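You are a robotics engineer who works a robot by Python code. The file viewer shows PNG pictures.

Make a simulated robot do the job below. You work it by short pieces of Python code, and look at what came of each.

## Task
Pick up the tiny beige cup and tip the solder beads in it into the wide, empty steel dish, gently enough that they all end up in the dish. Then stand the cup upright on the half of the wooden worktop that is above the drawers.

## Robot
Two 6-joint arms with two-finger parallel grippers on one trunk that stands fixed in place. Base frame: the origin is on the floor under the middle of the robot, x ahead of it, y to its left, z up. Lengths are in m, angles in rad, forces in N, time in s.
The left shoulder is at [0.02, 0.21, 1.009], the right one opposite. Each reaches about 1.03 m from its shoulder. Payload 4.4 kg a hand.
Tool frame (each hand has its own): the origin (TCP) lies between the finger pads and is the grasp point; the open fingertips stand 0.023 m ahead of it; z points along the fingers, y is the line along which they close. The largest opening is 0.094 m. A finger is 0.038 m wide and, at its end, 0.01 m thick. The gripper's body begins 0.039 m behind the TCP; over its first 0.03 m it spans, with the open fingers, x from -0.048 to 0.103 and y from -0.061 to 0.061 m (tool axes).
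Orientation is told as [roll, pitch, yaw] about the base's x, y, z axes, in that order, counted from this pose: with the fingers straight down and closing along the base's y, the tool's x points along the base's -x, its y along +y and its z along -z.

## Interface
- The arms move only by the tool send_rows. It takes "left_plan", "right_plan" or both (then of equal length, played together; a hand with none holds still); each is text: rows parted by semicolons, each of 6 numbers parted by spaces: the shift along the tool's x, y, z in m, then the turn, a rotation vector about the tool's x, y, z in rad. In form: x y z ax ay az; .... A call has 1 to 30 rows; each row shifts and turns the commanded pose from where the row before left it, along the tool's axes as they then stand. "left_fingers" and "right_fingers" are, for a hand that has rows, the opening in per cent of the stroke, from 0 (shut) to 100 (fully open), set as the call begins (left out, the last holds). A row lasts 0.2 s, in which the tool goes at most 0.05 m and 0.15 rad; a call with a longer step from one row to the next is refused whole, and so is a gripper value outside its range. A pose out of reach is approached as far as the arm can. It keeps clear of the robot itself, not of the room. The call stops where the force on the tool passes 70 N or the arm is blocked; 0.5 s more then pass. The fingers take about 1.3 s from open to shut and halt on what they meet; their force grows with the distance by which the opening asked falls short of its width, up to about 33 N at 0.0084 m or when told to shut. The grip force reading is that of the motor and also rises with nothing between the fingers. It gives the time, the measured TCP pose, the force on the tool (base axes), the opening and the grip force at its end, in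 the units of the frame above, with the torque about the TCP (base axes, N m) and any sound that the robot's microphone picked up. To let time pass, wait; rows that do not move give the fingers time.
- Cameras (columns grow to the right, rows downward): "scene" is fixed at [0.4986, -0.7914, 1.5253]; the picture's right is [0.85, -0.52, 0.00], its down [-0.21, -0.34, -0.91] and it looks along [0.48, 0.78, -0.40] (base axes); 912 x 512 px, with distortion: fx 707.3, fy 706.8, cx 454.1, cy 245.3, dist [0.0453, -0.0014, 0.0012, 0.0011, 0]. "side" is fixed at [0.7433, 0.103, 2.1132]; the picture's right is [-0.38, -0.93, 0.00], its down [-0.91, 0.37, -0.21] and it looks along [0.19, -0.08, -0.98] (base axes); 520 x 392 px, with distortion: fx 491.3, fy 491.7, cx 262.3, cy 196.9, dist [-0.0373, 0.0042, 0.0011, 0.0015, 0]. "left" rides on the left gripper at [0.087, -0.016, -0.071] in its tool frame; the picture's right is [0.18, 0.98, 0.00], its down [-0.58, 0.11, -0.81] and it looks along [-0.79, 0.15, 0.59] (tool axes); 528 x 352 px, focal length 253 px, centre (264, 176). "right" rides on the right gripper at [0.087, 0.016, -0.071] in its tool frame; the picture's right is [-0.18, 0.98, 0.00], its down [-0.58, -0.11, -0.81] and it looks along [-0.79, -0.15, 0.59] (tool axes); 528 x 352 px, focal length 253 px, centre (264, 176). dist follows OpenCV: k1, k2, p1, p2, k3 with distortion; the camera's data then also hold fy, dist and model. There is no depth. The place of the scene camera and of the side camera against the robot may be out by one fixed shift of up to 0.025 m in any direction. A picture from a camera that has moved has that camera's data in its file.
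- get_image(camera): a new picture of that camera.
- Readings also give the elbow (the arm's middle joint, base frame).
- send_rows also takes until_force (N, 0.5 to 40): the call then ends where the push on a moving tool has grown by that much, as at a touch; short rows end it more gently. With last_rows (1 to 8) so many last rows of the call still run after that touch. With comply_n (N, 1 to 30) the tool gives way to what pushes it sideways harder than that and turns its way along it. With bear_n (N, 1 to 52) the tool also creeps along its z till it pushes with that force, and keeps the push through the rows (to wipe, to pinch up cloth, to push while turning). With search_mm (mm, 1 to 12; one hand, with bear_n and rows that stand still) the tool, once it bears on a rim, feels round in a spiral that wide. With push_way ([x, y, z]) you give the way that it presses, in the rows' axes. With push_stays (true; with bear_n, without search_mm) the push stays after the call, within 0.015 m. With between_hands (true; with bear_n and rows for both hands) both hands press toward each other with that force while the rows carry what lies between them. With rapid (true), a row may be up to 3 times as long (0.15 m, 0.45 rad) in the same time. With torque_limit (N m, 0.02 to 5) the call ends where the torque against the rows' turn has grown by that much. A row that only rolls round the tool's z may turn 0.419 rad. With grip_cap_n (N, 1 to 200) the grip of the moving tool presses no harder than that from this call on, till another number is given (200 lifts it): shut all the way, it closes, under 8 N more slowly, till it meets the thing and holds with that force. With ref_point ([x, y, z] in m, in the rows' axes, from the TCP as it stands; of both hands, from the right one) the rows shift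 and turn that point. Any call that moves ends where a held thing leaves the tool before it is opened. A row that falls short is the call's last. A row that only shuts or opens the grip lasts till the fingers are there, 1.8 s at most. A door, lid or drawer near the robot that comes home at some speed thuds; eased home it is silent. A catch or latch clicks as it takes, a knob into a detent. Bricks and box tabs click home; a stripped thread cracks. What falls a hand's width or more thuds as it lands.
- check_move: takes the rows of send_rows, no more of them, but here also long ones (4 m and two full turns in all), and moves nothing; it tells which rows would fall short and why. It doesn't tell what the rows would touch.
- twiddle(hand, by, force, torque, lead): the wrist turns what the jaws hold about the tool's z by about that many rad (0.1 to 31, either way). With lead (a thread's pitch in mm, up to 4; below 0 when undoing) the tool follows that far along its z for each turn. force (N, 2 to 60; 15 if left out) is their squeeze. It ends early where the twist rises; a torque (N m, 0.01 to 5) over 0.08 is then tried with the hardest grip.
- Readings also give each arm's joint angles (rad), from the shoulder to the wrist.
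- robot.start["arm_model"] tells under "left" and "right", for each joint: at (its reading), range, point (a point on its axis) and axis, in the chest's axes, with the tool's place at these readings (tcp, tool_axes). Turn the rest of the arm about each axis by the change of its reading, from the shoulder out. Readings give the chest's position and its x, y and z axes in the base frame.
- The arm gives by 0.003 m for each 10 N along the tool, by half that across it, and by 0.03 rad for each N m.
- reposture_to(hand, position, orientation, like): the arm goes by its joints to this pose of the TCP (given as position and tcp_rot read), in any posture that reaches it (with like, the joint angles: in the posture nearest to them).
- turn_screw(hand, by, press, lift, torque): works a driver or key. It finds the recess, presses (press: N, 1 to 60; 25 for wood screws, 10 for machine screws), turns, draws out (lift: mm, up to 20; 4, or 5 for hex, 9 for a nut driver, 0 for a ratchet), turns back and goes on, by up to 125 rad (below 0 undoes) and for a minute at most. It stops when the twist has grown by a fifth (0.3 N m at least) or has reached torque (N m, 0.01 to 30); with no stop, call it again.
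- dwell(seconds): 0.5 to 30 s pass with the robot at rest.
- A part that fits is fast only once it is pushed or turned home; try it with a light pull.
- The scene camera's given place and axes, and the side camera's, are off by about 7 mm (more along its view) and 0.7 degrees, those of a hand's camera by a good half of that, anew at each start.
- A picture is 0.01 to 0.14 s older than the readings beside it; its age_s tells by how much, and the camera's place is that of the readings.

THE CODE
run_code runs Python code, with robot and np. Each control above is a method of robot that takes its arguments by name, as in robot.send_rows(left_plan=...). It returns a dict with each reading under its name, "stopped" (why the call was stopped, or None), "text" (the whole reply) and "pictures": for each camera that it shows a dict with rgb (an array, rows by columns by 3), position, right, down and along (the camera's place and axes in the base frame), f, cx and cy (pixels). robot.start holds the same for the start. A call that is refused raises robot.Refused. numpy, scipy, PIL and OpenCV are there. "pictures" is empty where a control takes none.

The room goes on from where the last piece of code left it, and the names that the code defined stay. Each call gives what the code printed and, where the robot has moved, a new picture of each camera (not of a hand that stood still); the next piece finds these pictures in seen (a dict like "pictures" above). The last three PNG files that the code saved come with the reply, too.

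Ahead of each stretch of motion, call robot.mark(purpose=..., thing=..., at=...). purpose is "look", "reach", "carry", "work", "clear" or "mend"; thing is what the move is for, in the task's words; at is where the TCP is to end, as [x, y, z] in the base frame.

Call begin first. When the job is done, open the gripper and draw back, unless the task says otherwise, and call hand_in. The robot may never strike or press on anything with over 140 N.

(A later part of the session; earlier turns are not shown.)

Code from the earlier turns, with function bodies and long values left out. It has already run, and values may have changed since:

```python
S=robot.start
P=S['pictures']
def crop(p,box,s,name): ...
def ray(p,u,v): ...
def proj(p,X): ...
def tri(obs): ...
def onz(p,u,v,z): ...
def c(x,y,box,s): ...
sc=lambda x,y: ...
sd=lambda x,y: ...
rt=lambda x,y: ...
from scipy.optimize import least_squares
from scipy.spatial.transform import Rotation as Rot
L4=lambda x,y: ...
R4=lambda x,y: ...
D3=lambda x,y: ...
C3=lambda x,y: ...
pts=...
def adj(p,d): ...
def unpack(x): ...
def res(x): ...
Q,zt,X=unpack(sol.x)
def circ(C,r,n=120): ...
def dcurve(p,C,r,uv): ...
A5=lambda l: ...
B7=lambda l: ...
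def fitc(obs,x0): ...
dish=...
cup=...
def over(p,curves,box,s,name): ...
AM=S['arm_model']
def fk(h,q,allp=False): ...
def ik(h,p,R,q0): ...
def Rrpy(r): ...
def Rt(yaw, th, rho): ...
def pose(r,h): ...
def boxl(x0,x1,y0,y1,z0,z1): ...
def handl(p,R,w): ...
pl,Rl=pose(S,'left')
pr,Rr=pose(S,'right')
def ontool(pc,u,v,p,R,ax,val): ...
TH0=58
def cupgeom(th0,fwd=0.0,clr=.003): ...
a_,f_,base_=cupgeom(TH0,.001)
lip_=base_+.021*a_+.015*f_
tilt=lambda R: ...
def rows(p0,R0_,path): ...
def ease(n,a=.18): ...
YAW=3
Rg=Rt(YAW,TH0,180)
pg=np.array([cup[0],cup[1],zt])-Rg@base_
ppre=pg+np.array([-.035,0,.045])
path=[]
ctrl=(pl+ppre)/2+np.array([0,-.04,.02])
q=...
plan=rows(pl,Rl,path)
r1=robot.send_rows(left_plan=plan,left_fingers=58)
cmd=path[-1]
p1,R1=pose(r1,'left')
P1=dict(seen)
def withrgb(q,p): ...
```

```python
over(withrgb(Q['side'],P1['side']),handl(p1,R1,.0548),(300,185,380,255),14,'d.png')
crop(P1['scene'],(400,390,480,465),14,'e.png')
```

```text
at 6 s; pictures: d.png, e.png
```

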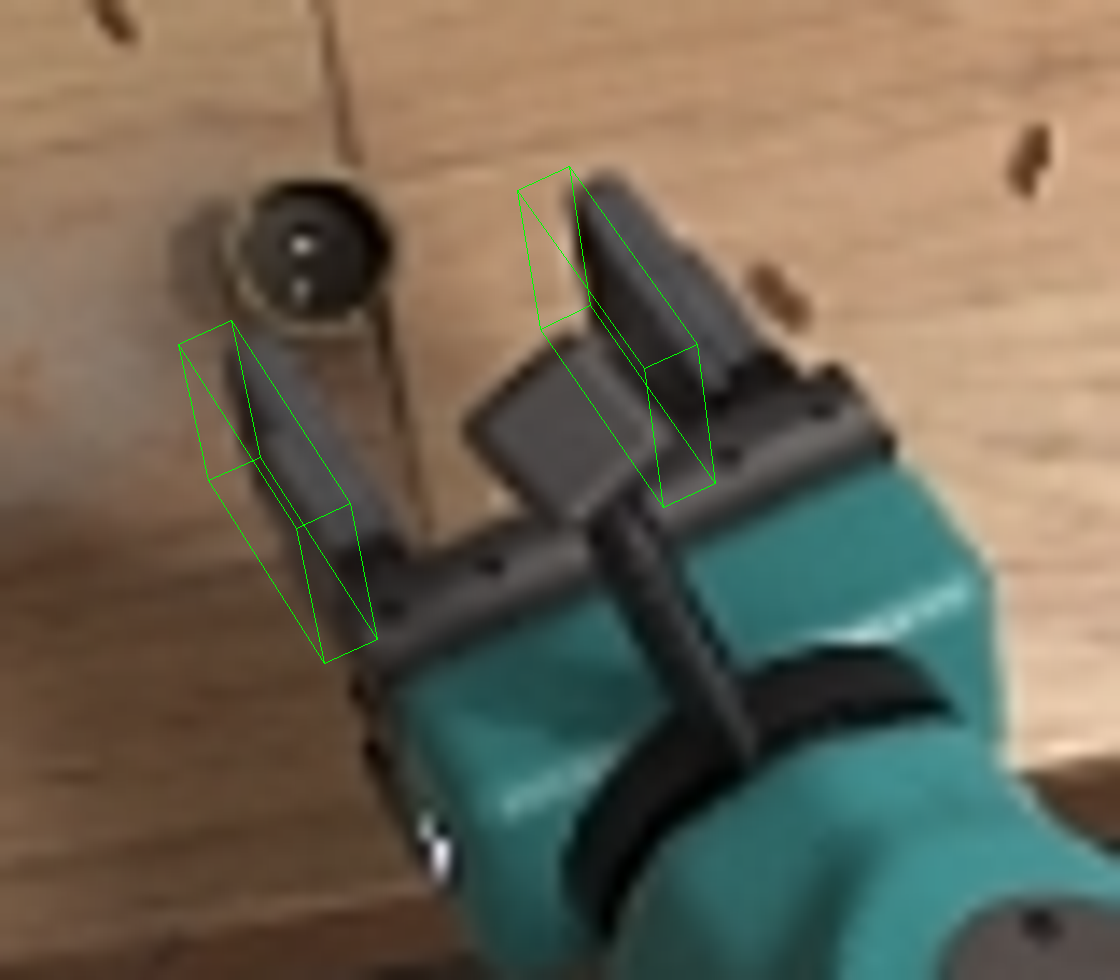

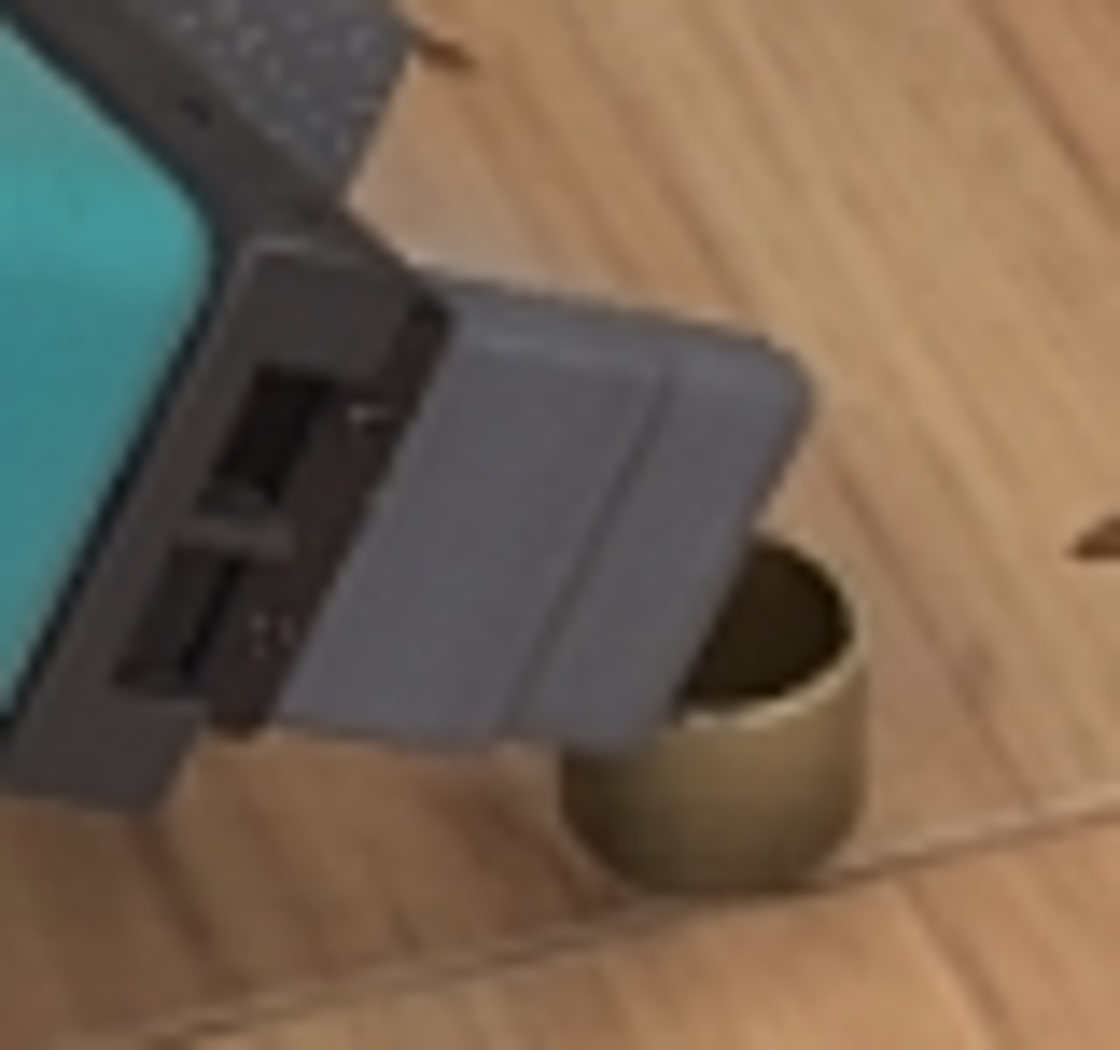

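```python
N3=lambda x,y:('l1',*c(x,y,(0,0),3))
N7=lambda x,y:('l1',*c(x,y,(160,65),7))
pts2={k:(v[0],list(v[1])) for k,v in pts.items()}
for n,o in dict(m1=N3(946,183),m2=N3(724,120),m3=N3(1214,553),m4=N3(1188,251),m8=N3(253,78),cloth=N3(1514,45),cup=N7(633,287)).items():pts2[n][1].append(o)
pts2['boxb1'][1].append(N3(74,388))
pts2['boxb3']=(1,[N3(169,197),C3(359,468)])
del pts2['hand1']
L3=lambda x,y:('left',*c(x,y,(0,0),3));RR3=lambda x,y:('right',*c(x,y,(0,0),3))
SD=lambda x,y:('side',*c(x,y,(300,185),14));SC=lambda x,y:('scene',*c(x,y,(400,390),14));SC7=lambda x,y:('scene',*c(x,y,(340,300),7))
HP={'left':(pl,Rl,.094,P['left'],0),'right':(pr,Rr,.094,P['right'],1),'l1':(p1,R1,.0548,P1['left'],0)}
# (pose, feature, observation)
hobs=[('left',('f',1,-1),L3(455,235)),('left',('f',-1,-1),L3(491,422)),('left',('f',1,1),L3(1119,338)),('left',('f',-1,1),L3(1017,488)),
('l1',('f',1,-1),N7(290,146)),('l1',('f',-1,-1),N7(303,545)),('l1',('f',1,1),N7(1216,289)),('l1',('f',-1,1),N7(1029,665)),
('right',('f',1,-1),RR3(436,372)),('right',('f',-1,-1),RR3(537,510)),('right',('f',1,1),RR3(1066,272)),('right',('f',-1,1),RR3(1048,455))]
for j,(a,b,d) in enumerate(zip([(298,742),(559,757),(1101,790),(1292,800)],[(393,608),(490,566),(728,456),(822,410)],[(254,821),(433,810),(929,780),(1165,765)])):
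    hobs+=[('left',('s',j,0),L3(*a)),('l1',('s',j,0),SD(*b)),('right',('s',j,0),RR3(*d))]
hobs+=[('l1',('s',3,0),SC(198,108)),('l1',('f',1,-1),SC7(630,640)),('l1',('f',1,1),SD(568,181)),('l1',('f',1,-1),SD(275,325)),('l1',('o',-1,1),SC(630,758))]
def feat(f,w,g):
    if f[0]=='f':return np.array([f[1]*g[0],f[2]*(w/2+g[1]),g[2]])
    if f[0]=='o':return np.array([f[1]*g[0],f[2]*(w/2+g[1]+.008),g[2]])
    return np.array([g[3],[-g[4],-g[5],g[5],g[4]][f[1]],g[6]])
g0=np.array([.019,.001,.023,.026,.042,.023,-.05]);gs=np.array([.0005,.002,.0005,.003,.01,.01,.005])
def bundle(pts,HP,hobs,anchor):
    names=list(pts);hk=list(HP)
    def unp(x):
        Qq={k:adj(P[k],x[6*i:6*i+6]+np.r_[x[24:27],0,0,0]) for i,k in enumerate(['scene','side'])};H={}
        for i,k in enumerate(hk):
            p,R,w,pc,m=HP[k];e=x[35+6*i:41+6*i];d=x[12+6*m:18+6*m]
            Re=Rot.from_rotvec(e[3:]).as_matrix();p2=p+e[:3];R2=Re@R;H[k]=(p2,R2,w)
            q=dict(pc);q['position']=p2+R2@(R.T@(pc['position']-p)+d[:3]);M=R2@Rot.from_rotvec(d[3:]).as_matrix()@R.T
            for a in('right','down','along'):q[a]=M@pc[a]
            Qq[k]=q
        return Qq,H,x[27],x[28:35],x[35+6*len(hk):].reshape(-1,3)
    def res(x):
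        Qq,H,z,g,X=unp(x);r=[]
        for n,Xi in zip(names,X):
            for k,u,v in pts[n][1]:r+=list((proj(Qq[k],Xi)[0]-[u,v])/.4)
            if pts[n][0]:r.append((Xi[2]-z)/.0003)
        for h,f,(k,u,v) in hobs:
            p,R,w=H[h];r+=list((proj(Qq[k],p+R@feat(f,w,g))[0]-[u,v])/(.6 if k in('scene','side') else 1.2))
        for i in range(4):
            s=1 if i<2 else .55
            r+=list(x[6*i:6*i+3]/(.005*s))+list(x[6*i+3:6*i+6]/(.008*s))
        r+=list(x[24:27]/.012)+list((g-g0)/gs)
        for i,k in enumerate(hk):
            r+=list(x[35+6*i:38+6*i]/(.0001 if k==anchor else .003))+list(x[38+6*i:41+6*i]/.004)
        return np.array(r)
    cam0={'scene':P['scene'],'side':P['side'],**{k:HP[k][3] for k in hk}}
    X0=np.array([tri([(cam0[k],u,v) for k,u,v in pts[n][1]])[0] for n in names])
    s=least_squares(res,np.r_[np.zeros(27),.873,g0,np.zeros(6*len(hk)),X0.ravel()],loss='soft_l1',x_scale=.01,max_nfev=40)
    Qq,H,z,g,X=unp(s.x);sd_=np.sqrt(np.diag(np.linalg.inv(s.jac.T@s.jac)))
    print('cost',s.cost,'z',z,sd_[27],'g',g);print(s.x[:24].reshape(4,6),s.x[24:27]);print(s.x[35:35+6*len(hk)].reshape(-1,6))
    for h,f,(k,u,v) in hobs:
        p,R,w=H[h];print(h,f,k,(proj(Qq[k],p+R@feat(f,w,g))[0]-[u,v]).round(1),end=' | ')
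    print()
    return Qq,z,dict(zip(names,X)),s.x
Q2,zt2,X2,xx=bundle(pts2,HP,hobs,'l1')
for n in('cup','seam','corner','m1','boxb1','boxb3'):print(n,X2[n],[np.round(proj(Q2[k],X2[n])[0]-[u,v],1).tolist() for k,u,v in pts2[n][1]])
print(R1.T@(P1['left']['position']-p1))
```

```text
cost 222.67875511386566 z 0.8709143141168172 0.0011406440630293317 g [ 0.0185  0.0011  0.0228  0.0272  0.0391  0.0215 -0.0491]
[[ 0.0024 -0.0021 -0.0086  0.0051 -0.0059 -0.0017]
 [-0.0023  0.0029  0.0035 -0.0071  0.0055  0.012 ]
 [-0.0027  0.0017  0.0022 -0.0001 -0.0046  0.0006]
 [ 0.0023  0.0054  0.0042 -0.0027  0.003  -0.0005]] [ 0.0005  0.0034 -0.0121]
[[-0.0003  0.0006  0.001   0.0015 -0.0019  0.0004]
 [ 0.0036  0.      0.0008  0.      0.0003 -0.0012]
 [-0.     -0.     -0.     -0.0012 -0.0004 -0.0028]]
left ('f', 1, -1) left [ 0.1 -0.6] | left ('f', -1, -1) left [0.3 0.9] | left ('f', 1, 1) left [0.8 0.2] | left ('f', -1, 1) left [0.6 0.6] | l1 ('f', 1, -1) l1 [-2.5 -0.6] | l1 ('f', -1, -1) l1 [-2.8  3. ] | l1 ('f', 1, 1) l1 [-4.  -0.2] | l1 ('f', -1, 1) l1 [-2.9 -1.2] | right ('f', 1, -1) right [ 0.2 -0.8] | right ('f', -1, -1) right [1.3 0.4] | right ('f', 1, 1) right [0.8 0. ] | right ('f', -1, 1) right [-0.4 -1.9] | left ('s', 0, 0) left [ 0.5 -0.4] | l1 ('s', 0, 0) side [-0.2  0.1] | right ('s', 0, 0) right [0.1 0.2] | left ('s', 1, 0) left [ 0.4 -0.1] | l1 ('s', 1, 0) side [-0.2 -0.1] | right ('s', 1, 0) right [-0.3  0.2] | left ('s', 2, 0) left [0.4 0.1] | l1 ('s', 2, 0) side [-0.4  0.1] | right ('s', 2, 0) right [-0.1 -0. ] | left ('s', 3, 0) left [0.6 0.7] | l1 ('s', 3, 0) side [-0.3  0.2] | right ('s', 3, 0) right [-0.3  0.1] | l1 ('s', 3, 0) scene [6.5 6. ] | l1 ('f', 1, -1) scene [-0.1  0.8] | l1 ('f', 1, 1) side [-0.4  0.6] | l1 ('f', 1, -1) side [-0.8 -0. ] | l1 ('o', -1, 1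) scene [ 0.2 -0.7] | 
cup [ 0.9061 -0.1288  0.8925] [[0.5, 0.3], [0.1, 0.1], [0.4, -0.1], [-0.2, 0.1], [0.1, 0.0]]
seam [ 0.7936 -0.1184  0.8707] [[-0.7, 0.2], [0.4, 0.3], [0.2, -0.4], [-0.5, -0.2]]
corner [0.8966 0.3662 0.8709] [[-0.2, 0.2], [-0.1, -0.3], [-0.1, 0.2], [0.0, -0.1]]
m1 [ 0.9602 -0.1747  0.8709] [[0.1, -0.0], [-0.1, 0.3], [0.1, 0.1], [0.0, -0.1], [0.0, 0.1]]
boxb1 [0.8685 0.0125 0.871 ] [[0.0, -0.8], [-0.1, 0.3], [-0.0, -0.2]]
boxb3 [0.9145 0.0029 0.8709] [[0.0, -0.0], [-0.1, -0.1]]
[ 0.0871 -0.015  -0.0711]
at 6 s; pictures: none, as the robot has not moved
```

```python
ML=np.array([[.1834,.983,0],[-.5817,.1087,-.8061],[-.7925,.1478,.5917]]).T;cL=np.array([.087,-.0162,-.071])
def campose(pc,h='left'):
    M=ML.copy();cc=cL.copy()
    if h=='right':M=np.diag([1,-1,1])@M@np.diag([-1,1,1]);cc[1]*=-1
    R=Rot.from_matrix(np.stack([pc['right'],pc['down'],pc['along']],1)@M.T).as_matrix()
    return pc['position']-R@cc,R
print(campose(P['left'])[0],pl,fk('left',AM['left']['at'])[0]);print(campose(P['right'],'right')[0],pr,fk('right',AM['right']['at'])[0]);print(campose(P1['left'])[0],p1,cmd[0])
HP={'left':(*campose(P['left']),.094,P['left'],0),'right':(*campose(P['right'],'right'),.094,P['right'],1),'l1':(*campose(P1['left']),.0548,P1['left'],0)}
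hobs=[(h,('s',2,0),o) if (f==('s',3,0) and o[0]=='scene') else (h,f,o) for h,f,o in hobs]
Q2,zt2,X2,xx=bundle(pts2,HP,hobs,'l1')
for n in('cup','seam','corner','m1','boxb1','boxb3'):print(n,X2[n])
cup2,_=fitc([(Q2['scene'],A5([(596,823),(712,820),(654,784),(654,860)])),(Q2['l1'],[N7(*w)[1:] for w in[(469,287),(798,287),(628,127),(640,447)]])],[*X2['cup'],.015]);print(cup2,_)
dobs=lambda Qq:[(Qq['scene'],A5([(142,203),(476,186),(310,113),(310,276),(200,258),(420,250),(200,138),(420,130)])),(Qq['side'],B7([(205,392),(508,392),(356,240),(356,545),(250,286),(463,499)]))]
dish2,_=fitc(dobs(Q2),dish);print(dish2,_)
over(Q2['l1'],[circ(cup2[:3],cup2[3]),circ([*cup2[:2],zt2],cup2[3]),circ([*cup2[:2],zt2+.002],cup2[3]-.002)],(200,70,300,150),10,'a.png')
```

```text
[0.5854 0.2154 1.3254] [0.5852 0.2155 1.3261] [0.5845 0.2154 1.326 ]
[ 0.4796 -0.2275  1.3692] [ 0.4784 -0.2277  1.3673] [ 0.4786 -0.2276  1.3684]
[ 0.8618 -0.1352  0.9476] [ 0.8616 -0.1339  0.9474] [ 0.8604 -0.1342  0.949 ]
cost 193.11508630895716 z 0.8706344568536614 0.000941675099815929 g [ 0.0186  0.0013  0.0228  0.0266  0.0397  0.0218 -0.0489]
[[ 0.0022 -0.0006 -0.0089  0.0038 -0.0064 -0.0032]
 [-0.0026  0.0009  0.0039 -0.0037  0.0037  0.0126]
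 [-0.0027  0.0012  0.0027 -0.0031 -0.0047 -0.0005]
 [ 0.0014  0.0061  0.0022 -0.0016  0.0028  0.0004]] [-0.0014  0.0014 -0.0095]
[[-0.0009  0.0004  0.0022 -0.0002 -0.0025 -0.0004]
 [ 0.0019  0.0002 -0.      0.0002  0.0006 -0.0013]
 [-0.     -0.     -0.      0.0004 -0.0005 -0.0011]]
left ('f', 1, -1) left [-0.2 -0.5] | left ('f', -1, -1) left [0.1 1.1] | left ('f', 1, 1) left [0.7 0. ] | left ('f', -1, 1) left [0.5 0.5] | l1 ('f', 1, -1) l1 [ 0.3 -0.1] | l1 ('f', -1, -1) l1 [-0.6  3.7] | l1 ('f', 1, 1) l1 [-0.4  0.2] | l1 ('f', -1, 1) l1 [-0.2 -0.7] | right ('f', 1, -1) right [-0.2 -0.6] | right ('f', -1, -1) right [1.1 0.5] | right ('f', 1, 1) right [0.5 0.2] | right ('f', -1, 1) right [-0.6 -1.7] | left ('s', 0, 0) left [-0.  -0.2] | l1 ('s', 0, 0) side [-0.2  0.2] | right ('s', 0, 0) right [0.2 0. ] | left ('s', 1, 0) left [-0.  -0.1] | l1 ('s', 1, 0) side [-0.1 -0. ] | right ('s', 1, 0) right [-0.3  0.1] | left ('s', 2, 0) left [-0.  -0.3] | l1 ('s', 2, 0) side [-0.1 -0. ] | right ('s', 2, 0) right [-0. -0.] | left ('s', 3, 0) left [0.1 0.1] | l1 ('s', 3, 0) side [0.2 0.1] | right ('s', 3, 0) right [-0.1  0.2] | l1 ('s', 2, 0) scene [-0.5 -0. ] | l1 ('f', 1, -1) scene [0.3 1.1] | l1 ('f', 1, 1) side [-0.1  0.4] | l1 ('f', 1, -1) side [-0.6 -0.1] | l1 ('o', -1, 1) scene [ 0.9 -0.3] | 
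cup [ 0.9065 -0.1288  0.8924]
seam [ 0.7937 -0.1183  0.8704]
corner [0.8973 0.3671 0.8706]
m1 [ 0.9607 -0.1747  0.8706]
boxb1 [0.8689 0.0125 0.8707]
boxb3 [0.9149 0.0029 0.8706]
[ 0.9067 -0.1289  0.8921  0.0155] [0.1 0.1 0.2 0.1 0.1 0.1 0.2 0.2]
[0.9031 0.0636 0.9965 0.0499] [0.2 0.2 0.4 0.4 0.3 0.3 0.1 0.1 0.2 0.3 0.3 0.5 0.4 0. ]
at 6 s; pictures: a.png
```

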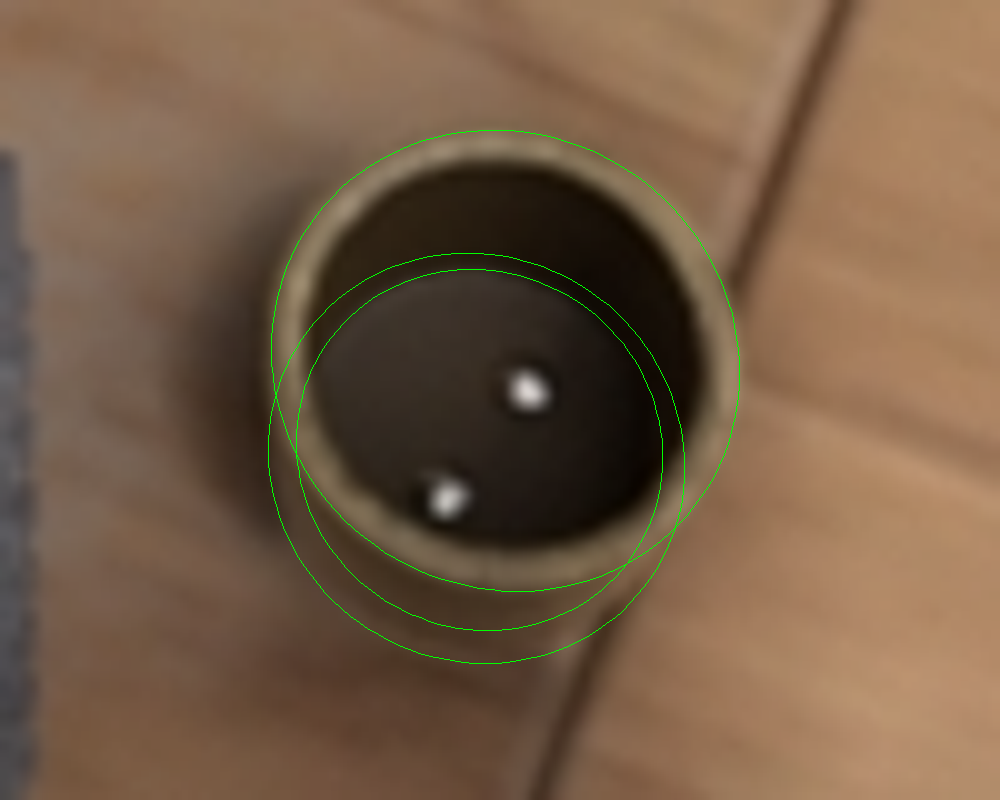

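```python
dL=xx[12:18]
def handcam(pc):
    p,R=campose(pc);q=dict(pc);q['position']=pc['position']+R@dL[:3];M=R@Rot.from_rotvec(dL[3:]).as_matrix()@R.T
    for a in('right','down','along'):q[a]=M@pc[a]
    return q
pc_,Rc_=campose(P1['left'])
pg=np.array([*cup2[:2],zt2])-Rg@base_
ctrl=pg+np.array([-.012,0,.022])
path=[((1-s)**2*pc_+2*s*(1-s)*ctrl+s*s*pg,Rg) for s in ease(7,.4)]
robot.mark(purpose='reach',thing='tiny beige cup',at=pg.round(4).tolist())
r2=robot.send_rows(left_plan=rows(pc_,Rg,path))
def show(r):
    print({k:r[k] for k in('stopped','t','left_position','left_tcp_rot','left_contact_force','left_torque','left_width','left_grip_force','left_joint angles')})
    print([l for l in r['text'].split('\n') if not l.startswith(('left_','right_','chest','t:'))])
show(r2);print(pg,campose(r2['pictures']['left'])[0])
```

```text
rows 7 max step 0.0139 0.0
{'stopped': None, 't': 8.0, 'left_position': [0.8966, -0.1263, 0.9039], 'left_tcp_rot': [-0.002, 1.013, -3.088], 'left_contact_force': [1.1, -0.8, 0.4], 'left_torque': [0.02, 0.01, 0.01], 'left_width': 0.0548, 'left_grip_force': 0.0, 'left_joint angles': [-0.386, 1.333, 0.0, 1.065, -1.916, 0.595, -1.215]}
["left joints allow a turn about the tool's z of: [1.745, -4.189]"]
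Traceback (most recent call last):
  File "code16", line 16, in <module>
    show(r2);print(pg,campose(r2['pictures']['left'])[0])
                              ~~~~~~~~~~~~~~^^^^^^^^
KeyError: 'left'
at 8 s; pictures: scene, left, side
```

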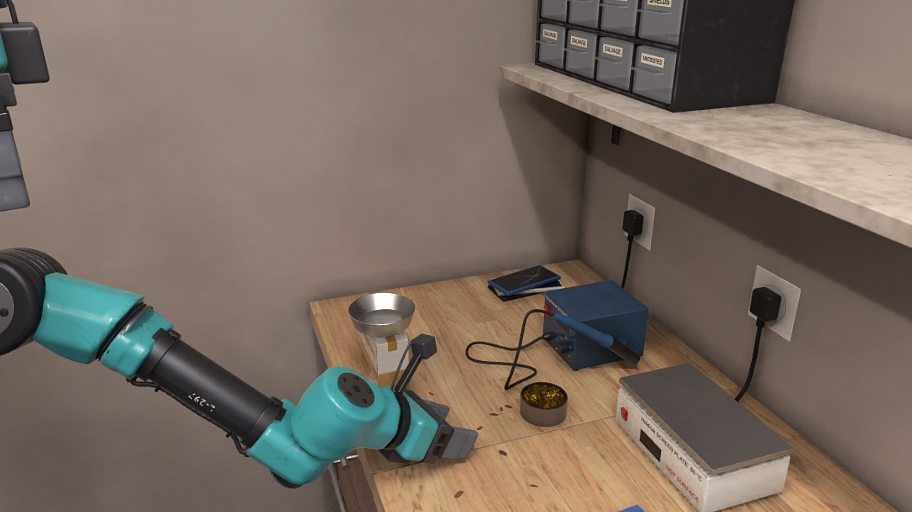

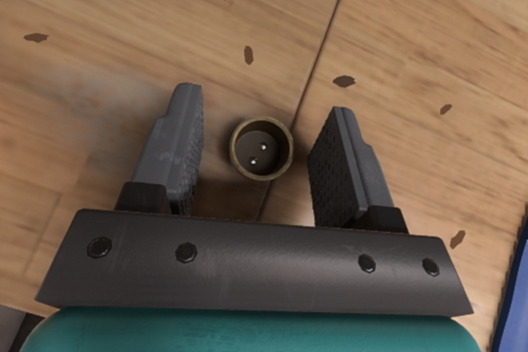

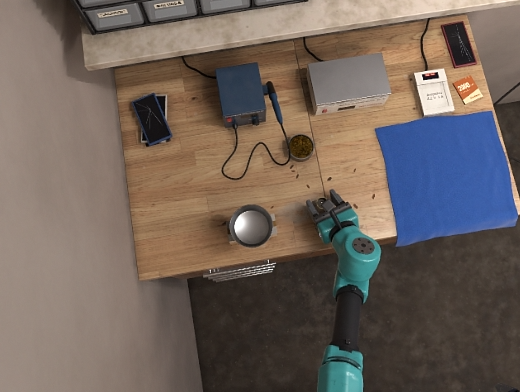

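```python
P2=dict(seen);hc=handcam(P2['left']);p2,R2=campose(P2['left'])
print(pg,p2,R2.T@(np.array([*cup2[:2],zt2])-p2),base_)
over(hc,[circ(cup2[:3],cup2[3]),circ([*cup2[:2],zt2+.002],cup2[3]-.002)]+handl(p2,R2,.0548)+[circ(X2[m],.001) for m in('m1','m2','m3','m4','m8')],(0,20,480,260),3,'a.png')
over(hc,[circ(cup2[:3],cup2[3])],(210,100,320,200),9,'b.png')
```

```text
[ 0.8983 -0.1294  0.9019] [ 0.8961 -0.1278  0.9021] [-0.0211  0.0017  0.0257] [-0.0221  0.      0.0237]
at 8 s; pictures: a.png, b.png
```

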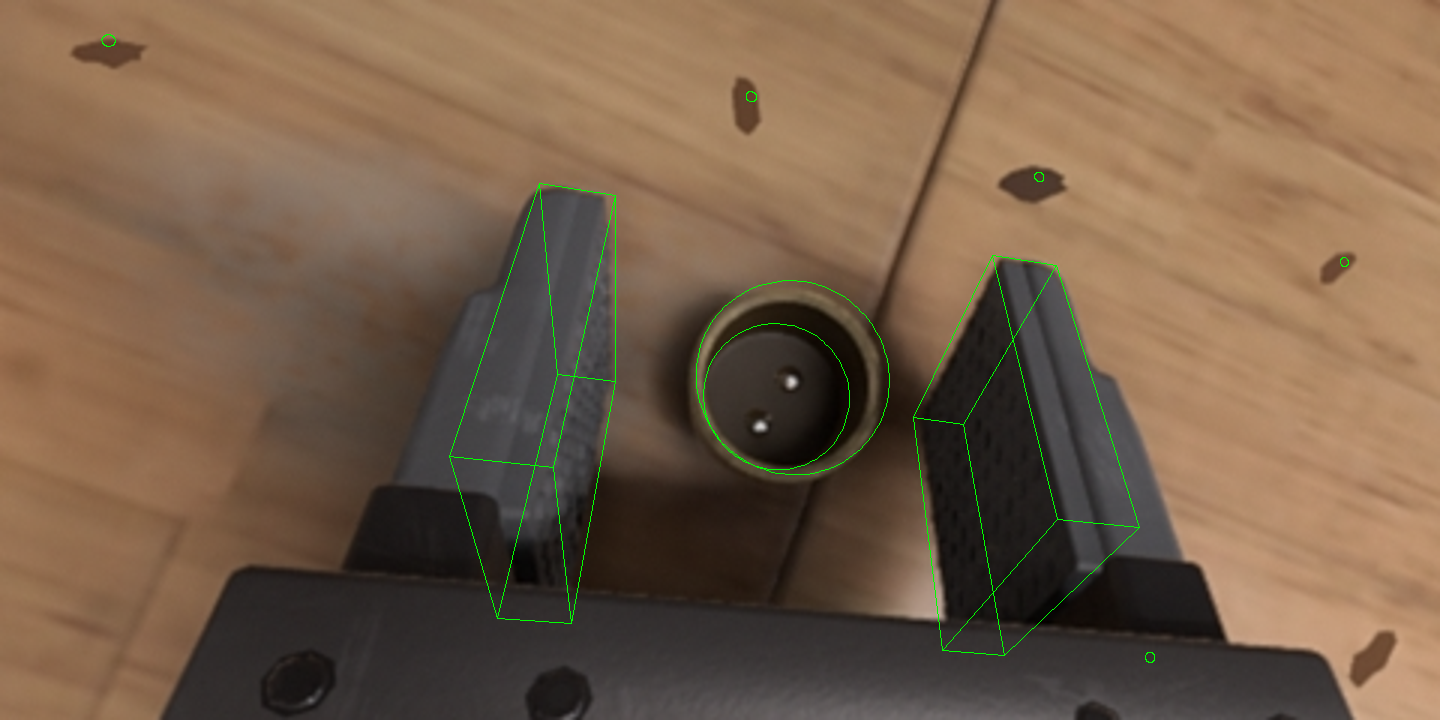

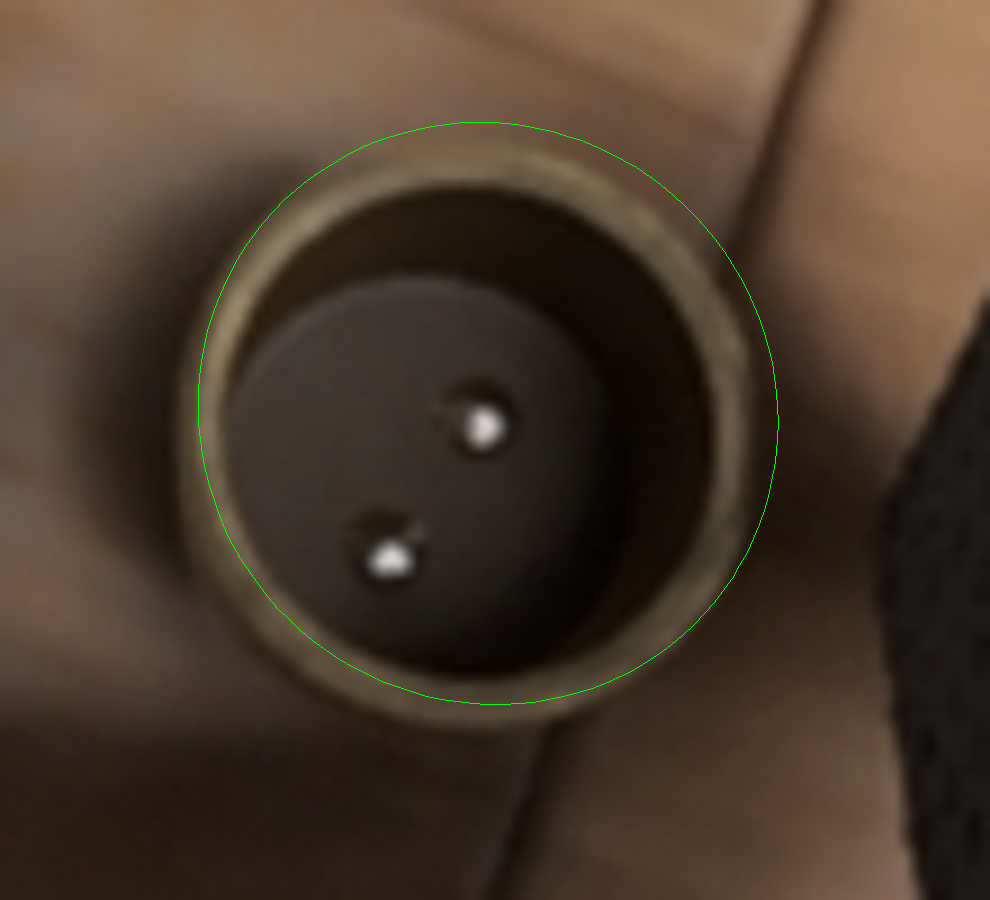

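```python
r3=robot.send_rows(left_plan='0 0 0 0 0 0',left_fingers=0,grip_cap_n=12)
show(r3)
```

```text
{'stopped': None, 't': 10.3, 'left_position': [0.8966, -0.1264, 0.904], 'left_tcp_rot': [-0.002, 1.013, -3.088], 'left_contact_force': [0.4, 0.2, -0.3], 'left_torque': [-0.01, 0.0, -0.01], 'left_width': 0.0301, 'left_grip_force': 9.2, 'left_joint angles': [-0.386, 1.332, 0.0, 1.066, -1.916, 0.595, -1.215]}
["left joints allow a turn about the tool's z of: [1.745, -4.189]"]
at 10 s; pictures: scene, left, side
```

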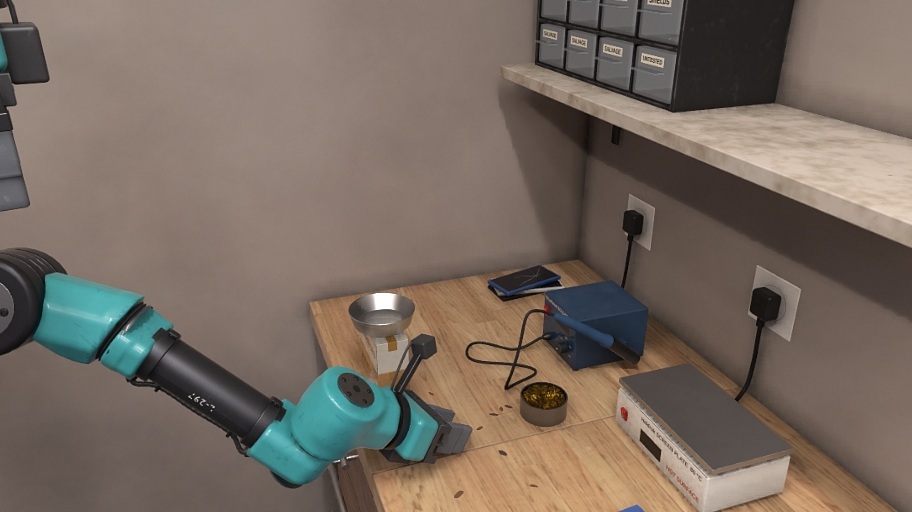

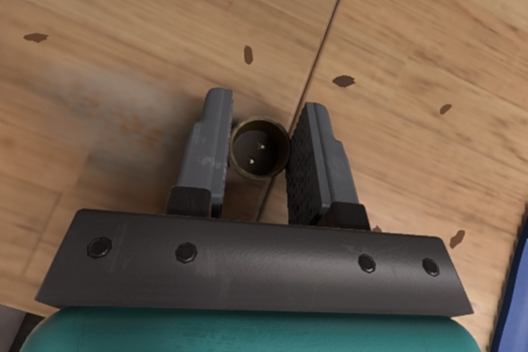

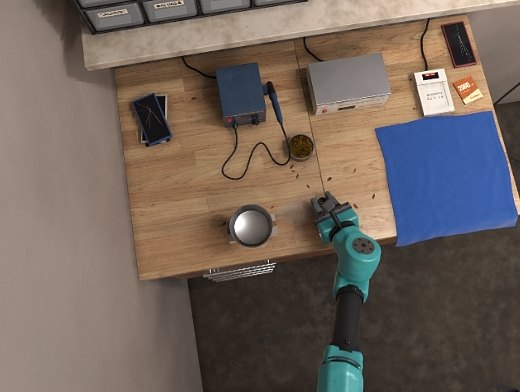

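```python
from scipy.spatial import cKDTree
from scipy.interpolate import PchipInterpolator
P3=dict(seen)
def bx(x0,x1,y0,y1,z0,z1,d=.003):
    g=[np.linspace(a,b,max(2,int(abs(b-a)/d)+1)) for a,b in((x0,x1),(y0,y1),(z0,z1))]
    G=np.stack(np.meshgrid(*g,indexing='ij'),-1);m=np.ones(G.shape[:3],bool);m[1:-1,1:-1,1:-1]=False;return G[m]
lip_=base_+.0215*a_+.0135*f_;mouth_=base_+.0215*a_
ey=np.array([0,1.,0]);tt=np.linspace(0,2*np.pi,40)
ring=lambda h,r:base_+h*a_+r*(np.outer(np.cos(tt),f_)+np.outer(np.sin(tt),ey))
HPts=dict(fing=np.vstack([bx(-.019,.019,s*.015,s*.026,.005,.023) for s in(1,-1)]+[bx(-.02,.02,s*.015,s*.031,-.039,.005) for s in(1,-1)]),
 cup=np.vstack([ring(h,.0155) for h in np.linspace(0,.0215,6)]),
 body=np.vstack([bx(-.027,.027,-.055,.055,-.06,-.039),bx(-.03,.03,-.056,.056,-.1,-.06,.005),bx(-.048,-.025,-.025,.025,-.09,-.047,.005),bx(-.05,.05,-.05,.05,-.22,-.11,.01)]),
 cam=np.vstack([bx(.075,.118,-.036,.002,-.1,-.057,.005),bx(.03,.08,-.022,.005,-.11,-.075,.005)]))
def envp(D):
    fl=np.vstack([circ([D[0],D[1],D[2]-.024],r,max(8,int(r*3500))) for r in np.arange(0,.04,.002)])
    wl=np.vstack([circ([D[0],D[1],D[2]-.024*(1-s)],.039+.011*s,160) for s in np.linspace(0,1,14)])
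    b=bx(-.025,.025,-.06,.06,-.126,-.026,.004)@Rot.from_euler('z',-12,degrees=True).as_matrix().T+D[:3]
    return dict(floor=cKDTree(fl),wall=cKDTree(wl),box=cKDTree(b))
ENV=envp(dish2)
def clear(p,R):
    return {e:min((round(1000*T.query(p+v@R.T)[0].min()),k) for k,v in HPts.items()) for e,T in ENV.items()}
low=lambda R:(np.vstack([HPts['fing'],HPts['cup']])@R.T)[:,2].min()
def pourpose(th,rho,dx,h,D,dy=0):
    # lip dx beyond the dish's middle, lowest point of fingers h over the dish's floor
    R=Rt(YAW,th,rho);p=D[:3]+[dx,dy,0]-R@lip_;p[2]=D[2]-.024+h-low(R);return p,R
for k in[(45,120,.008,.05),(36,85,.006,.04),(28,40,.006,.028),(27,20,.006,.015),(29,5,.006,.008),(33,0,.007,.007),(38,0,.008,.007),(44,0,.008,.007),(50,0,.008,.007),(56,0,.008,.009)]:
    p,R=pourpose(*k,dish2);print(k,round(tilt(R)),p,'lip over floor',round((p+R@lip_)[2]-dish2[2]+.024,4),clear(p,R))
cur=(pg+np.array([-.0005,.0005,.0005]),Rg)
pe,Re=pourpose(28,40,.006,.028,dish2);pm,Rm=pourpose(42,115,.008,.05,dish2,-.02)
m0=cur[0]+Rg@mouth_
K=np.array([[*m0,58,180],[*(m0+[-.002,.004,.06]),58,180],[m0[0]-.005,-.085,1.022,57,178],[m0[0]-.008,-.01,1.053,51,157],[*(pm+Rm@mouth_),42,115],[*(pe+Re@mouth_),28,40]])
from scipy.interpolate import CubicSpline
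sp=PchipInterpolator([0,.14,.32,.5,.69,1],K)
path=[];q=r3['left_joint angles']
for s in ease(30,.14):
    k=sp(s);R=Rt(YAW,k[3],k[4]);p=k[:3]-R@mouth_;path.append((p,R));q,e=ik('left',p,R,q)
    print(k[:3].round(3),round(tilt(R)),q.round(2),clear(p,R))
plan=rows(*cur,path)
```

```text
(45, 120, 0.008, 0.05) 48 [0.8933 0.0598 1.0614] lip over floor 0.0732 {'floor': (50, 'fing'), 'wall': (39, 'fing'), 'box': (52, 'fing')}
(36, 85, 0.006, 0.04) 67 [0.8956 0.0596 1.0473] lip over floor 0.0554 {'floor': (40, 'fing'), 'wall': (28, 'fing'), 'box': (42, 'fing')}
(28, 40, 0.006, 0.028) 81 [0.9003 0.061  1.0355] lip over floor 0.0408 {'floor': (28, 'fing'), 'wall': (23, 'fing'), 'box': (30, 'fing')}
(27, 20, 0.006, 0.015) 84 [0.9012 0.062  1.0202] lip over floor 0.025 {'floor': (15, 'fing'), 'wall': (16, 'fing'), 'box': (17, 'fing')}
(29, 5, 0.006, 0.008) 87 [0.9005 0.0629 1.0109] lip over floor 0.016 {'floor': (8, 'fing'), 'wall': (12, 'fing'), 'box': (10, 'fing')}
(33, 0, 0.007, 0.007) 91 [0.9    0.0631 1.0092] lip over floor 0.0149 {'floor': (7, 'fing'), 'wall': (12, 'fing'), 'box': (9, 'fing')}
(38, 0, 0.008, 0.007) 96 [0.8991 0.063  1.0093] lip over floor 0.016 {'floor': (7, 'fing'), 'wall': (12, 'fing'), 'box': (9, 'fing')}
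(44, 0, 0.008, 0.007) 102 [0.897  0.0629 1.0093] lip over floor 0.0173 {'floor': (7, 'fing'), 'wall': (10, 'fing'), 'box': (9, 'fing')}
(50, 0, 0.008, 0.007) 108 [0.895  0.0628 1.0089] lip over floor 0.0185 {'floor': (7, 'fing'), 'wall': (8, 'fing'), 'box': (9, 'fing')}
(56, 0, 0.008, 0.009) 114 [0.8933 0.0627 1.0101] lip over floor 0.0216 {'floor': (9, 'fing'), 'wall': (7, 'fing'), 'box': (11, 'fing')}
[ 0.906 -0.128  0.895] 0 [-0.39  1.34  0.    1.05 -1.9   0.59 -1.23] {'floor': (106, 'body'), 'wall': (101, 'body'), 'box': (81, 'body')}
[ 0.906 -0.128  0.901] 0 [-0.39  1.33  0.    1.06 -1.89  0.59 -1.24] {'floor': (105, 'body'), 'wall': (99, 'body'), 'box': (81, 'body')}
[ 0.906 -0.128  0.911] 0 [-0.4   1.31  0.    1.06 -1.87  0.59 -1.26] {'floor': (103, 'body'), 'wall': (96, 'body'), 'box': (81, 'body')}
[ 0.905 -0.127  0.925] 0 [-0.4   1.3   0.    1.07 -1.85  0.59 -1.28] {'floor': (102, 'body'), 'wall': (92, 'body'), 'box': (80, 'body')}
[ 0.905 -0.126  0.941] 0 [-0.41  1.27  0.    1.07 -1.82  0.59 -1.31] {'floor': (103, 'body'), 'wall': (89, 'body'), 'box': (82, 'body')}
[ 0.904 -0.124  0.957] 0 [-0.42  1.25  0.    1.08 -1.79  0.6  -1.34] {'floor': (104, 'body'), 'wall': (88, 'body'), 'box': (82, 'body')}
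[ 0.903 -0.119  0.974] 0 [-0.42  1.23  0.    1.09 -1.76  0.59 -1.37] {'floor': (103, 'body'), 'wall': (86, 'body'), 'box': (80, 'body')}
[ 0.903 -0.11   0.991] 1 [-0.42  1.2   0.    1.1  -1.73  0.59 -1.4 ] {'floor': (101, 'body'), 'wall': (83, 'body'), 'box': (77, 'body')}
[ 0.902 -0.1    1.006] 1 [-0.42  1.17  0.    1.12 -1.7   0.59 -1.42] {'floor': (98, 'body'), 'wall': (78, 'body'), 'box': (76, 'body')}
[ 0.901 -0.089  1.018] 2 [-0.41  1.14  0.    1.14 -1.68  0.58 -1.43] {'floor': (93, 'fing'), 'wall': (74, 'body'), 'box': (71, 'fing')}
[ 0.901 -0.077  1.028] 3 [-0.41  1.11  0.    1.16 -1.66  0.57 -1.44] {'floor': (85, 'fing'), 'wall': (66, 'fing'), 'box': (65, 'fing')}
[ 0.9   -0.06   1.037] 6 [-0.4   1.08  0.    1.18 -1.62  0.56 -1.43] {'floor': (76, 'fing'), 'wall': (54, 'fing'), 'box': (60, 'fing')}
[ 0.899 -0.042  1.045] 10 [-0.39  1.05  0.    1.19 -1.56  0.56 -1.41] {'floor': (68, 'fing'), 'wall': (43, 'fing'), 'box': (57, 'fing')}
[ 0.898 -0.024  1.051] 15 [-0.37  1.03  0.    1.2  -1.48  0.55 -1.38] {'floor': (62, 'fing'), 'wall': (36, 'fing'), 'box': (57, 'fing')}
[ 0.898 -0.01   1.053] 20 [-0.37  1.01  0.    1.2  -1.41  0.55 -1.35] {'floor': (58, 'fing'), 'wall': (32, 'fing'), 'box': (57, 'cup')}
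[0.898 0.002 1.053] 25 [-0.36  1.01  0.    1.19 -1.34  0.55 -1.31] {'floor': (55, 'fing'), 'wall': (30, 'fing'), 'box': (56, 'cup')}
[0.899 0.013 1.052] 32 [-0.35  1.    0.    1.17 -1.25  0.56 -1.25] {'floor': (52, 'fing'), 'wall': (29, 'fing'), 'box': (54, 'fing')}
[0.9   0.023 1.052] 39 [-0.35  1.    0.    1.15 -1.15  0.58 -1.19] {'floor': (51, 'fing'), 'wall': (29, 'fing'), 'box': (53, 'fing')}
[0.901 0.031 1.051] 45 [-0.34  1.01  0.    1.12 -1.06  0.61 -1.11] {'floor': (50, 'fing'), 'wall': (30, 'fing'), 'box': (52, 'fing')}
[0.902 0.037 1.05 ] 51 [-0.34  1.02  0.    1.08 -0.98  0.64 -1.03] {'floor': (50, 'fing'), 'wall': (30, 'fing'), 'box': (52, 'fing')}
[0.902 0.041 1.049] 57 [-0.34  1.03  0.    1.04 -0.91  0.67 -0.95] {'floor': (50, 'fing'), 'wall': (30, 'fing'), 'box': (52, 'fing')}
[0.903 0.046 1.047] 62 [-0.34  1.04  0.    1.   -0.85  0.71 -0.85] {'floor': (49, 'fing'), 'wall': (30, 'fing'), 'box': (51, 'fing')}
[0.904 0.049 1.045] 67 [-0.34  1.05  0.    0.96 -0.79  0.75 -0.75] {'floor': (48, 'fing'), 'wall': (30, 'fing'), 'box': (50, 'fing')}
[0.905 0.053 1.042] 71 [-0.33  1.07  0.    0.92 -0.74  0.79 -0.64] {'floor': (43, 'fing'), 'wall': (29, 'fing'), 'box': (45, 'fing')}
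[0.906 0.055 1.038] 74 [-0.33  1.08  0.    0.87 -0.7   0.83 -0.52] {'floor': (39, 'fing'), 'wall': (28, 'fing'), 'box': (41, 'fing')}
[0.907 0.057 1.034] 77 [-0.33  1.1   0.    0.82 -0.66  0.87 -0.4 ] {'floor': (35, 'fing'), 'wall': (27, 'fing'), 'box': (37, 'fing')}
[0.908 0.058 1.031] 79 [-0.33  1.12  0.    0.78 -0.63  0.91 -0.29] {'floor': (32, 'fing'), 'wall': (26, 'fing'), 'box': (34, 'fing')}
[0.908 0.059 1.028] 80 [-0.33  1.14  0.    0.74 -0.61  0.94 -0.21] {'floor': (30, 'fing'), 'wall': (24, 'fing'), 'box': (32, 'fing')}
[0.909 0.059 1.027] 80 [-0.32  1.15  0.    0.72 -0.59  0.96 -0.16] {'floor': (28, 'fing'), 'wall': (23, 'fing'), 'box': (30, 'fing')}
[0.909 0.059 1.026] 81 [-0.32  1.15  0.    0.71 -0.59  0.97 -0.14] {'floor': (28, 'fing'), 'wall': (23, 'fing'), 'box': (30, 'fing')}
rows 30 max step 0.0203 0.1695
at 10 s; pictures: none, as the robot has not moved
```

```python
def sample(fn,n,a=.14,vs=.02,ws=.135):
    ss=np.linspace(0,1,400);ps=[fn(s) for s in ss]
    d=[np.hypot(np.linalg.norm(B[0]-A[0])/vs,np.linalg.norm(Rot.from_matrix(A[1].T@B[1]).as_rotvec())/ws) for A,B in zip(ps,ps[1:])]
    L=np.r_[0,np.cumsum(d)];print('length',L[-1]);return [fn(np.interp(e*L[-1],L,ss)) for e in ease(n,a)]
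def kfn(ts,K):
    sp=PchipInterpolator(ts,K)
    def fn(s):
        k=sp(s);R=Rt(k[5] if len(k)>5 else YAW,k[3],k[4]);return k[:3]-R@mouth_,R
    return fn
pe,Re=pourpose(29,52,.006,.03,dish2)
K[-1]=[*(pe+Re@mouth_),29,52];K[2,4]=175;K[3,4]=150
path=sample(kfn([0,.14,.32,.5,.69,1],K),30,.12,.021,.125)
print(min(min(v[0] for v in clear(*w).values()) for w in path),[round(tilt(w[1])) for w in path])
plan=rows(*cur,path)
ck=robot.check_move(left_plan=plan)['text'];print(ck)
mx=max(np.linalg.norm([float(v) for v in r.split()][3:]) for r in plan.split(';'))
if mx<.149 and 'every row is in reach' in ck:
    robot.mark(purpose='carry',thing='tiny beige cup',at=pe.round(4).tolist())
    r4=robot.send_rows(left_plan=plan);show(r4);cur=path[-1];print(cur[0])
```

```text
length 26.9704180824399
24 [0, 0, 0, 0, 0, 1, 2, 3, 6, 9, 13, 17, 22, 26, 31, 36, 40, 45, 49, 54, 58, 62, 65, 68, 71, 74, 76, 77, 78, 78]
rows 30 max step 0.0214 0.1258
every row is in reach
{'stopped': None, 't': 16.7, 'left_position': [0.8995, 0.0613, 1.0389], 'left_tcp_rot': [0.409, -0.304, -0.92], 'left_contact_force': [1.0, -0.4, 0.4], 'left_torque': [-0.05, 0.01, -0.04], 'left_width': 0.0295, 'left_grip_force': 9.9, 'left_joint angles': [-0.325, 1.133, 0.0, 0.757, -0.607, 0.935, -0.332]}
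["left joints allow a turn about the tool's z of: [2.618, -3.316]"]
[0.8995 0.0605 1.0382]
at 17 s; pictures: scene, left, side
```

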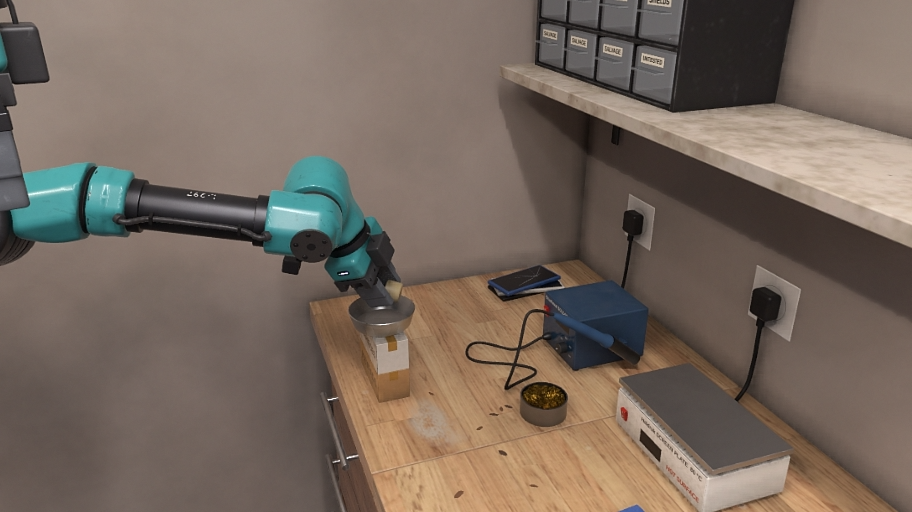

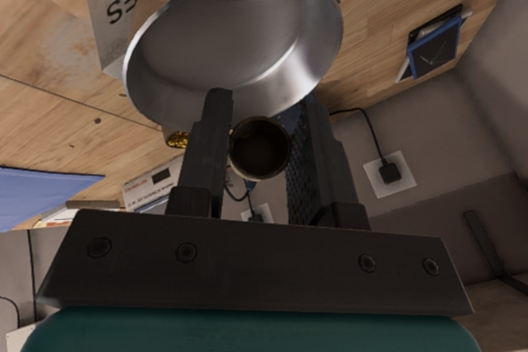

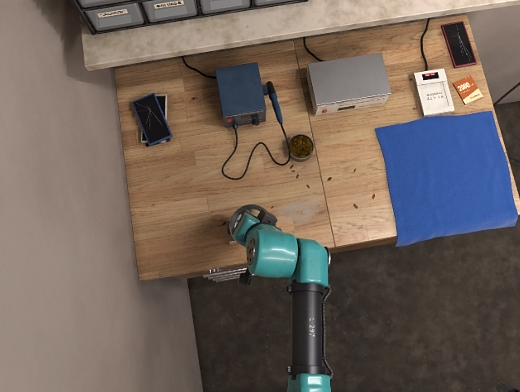

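```python
P4=dict(seen);p4,R4_=campose(P4['left']);print(p4)
dc=lambda D:[circ(D[:3],D[3]),circ([D[0],D[1],D[2]-.024],.039)]
over(handcam(P4['left']),dc(dish2),(80,0,380,200),5,'a.png')
def bright(rgb,g=.5,k=2.5):return (255*np.clip(k*rgb/255.,0,1)**g).astype(np.uint8)
crop(bright(P4['left']['rgb']),(215,100,305,190),10,'b.png')
over(withrgb(Q2['scene'],P4['scene']),handl(*cur,.03)+dc(dish2)+[cur[0]+ring(h,.0155)@cur[1].T for h in(0,.0215)],(330,240,430,350),10,'c.png')
```

```text
[0.8991 0.0617 1.0394]
at 17 s; pictures: a.png, b.png, c.png
```

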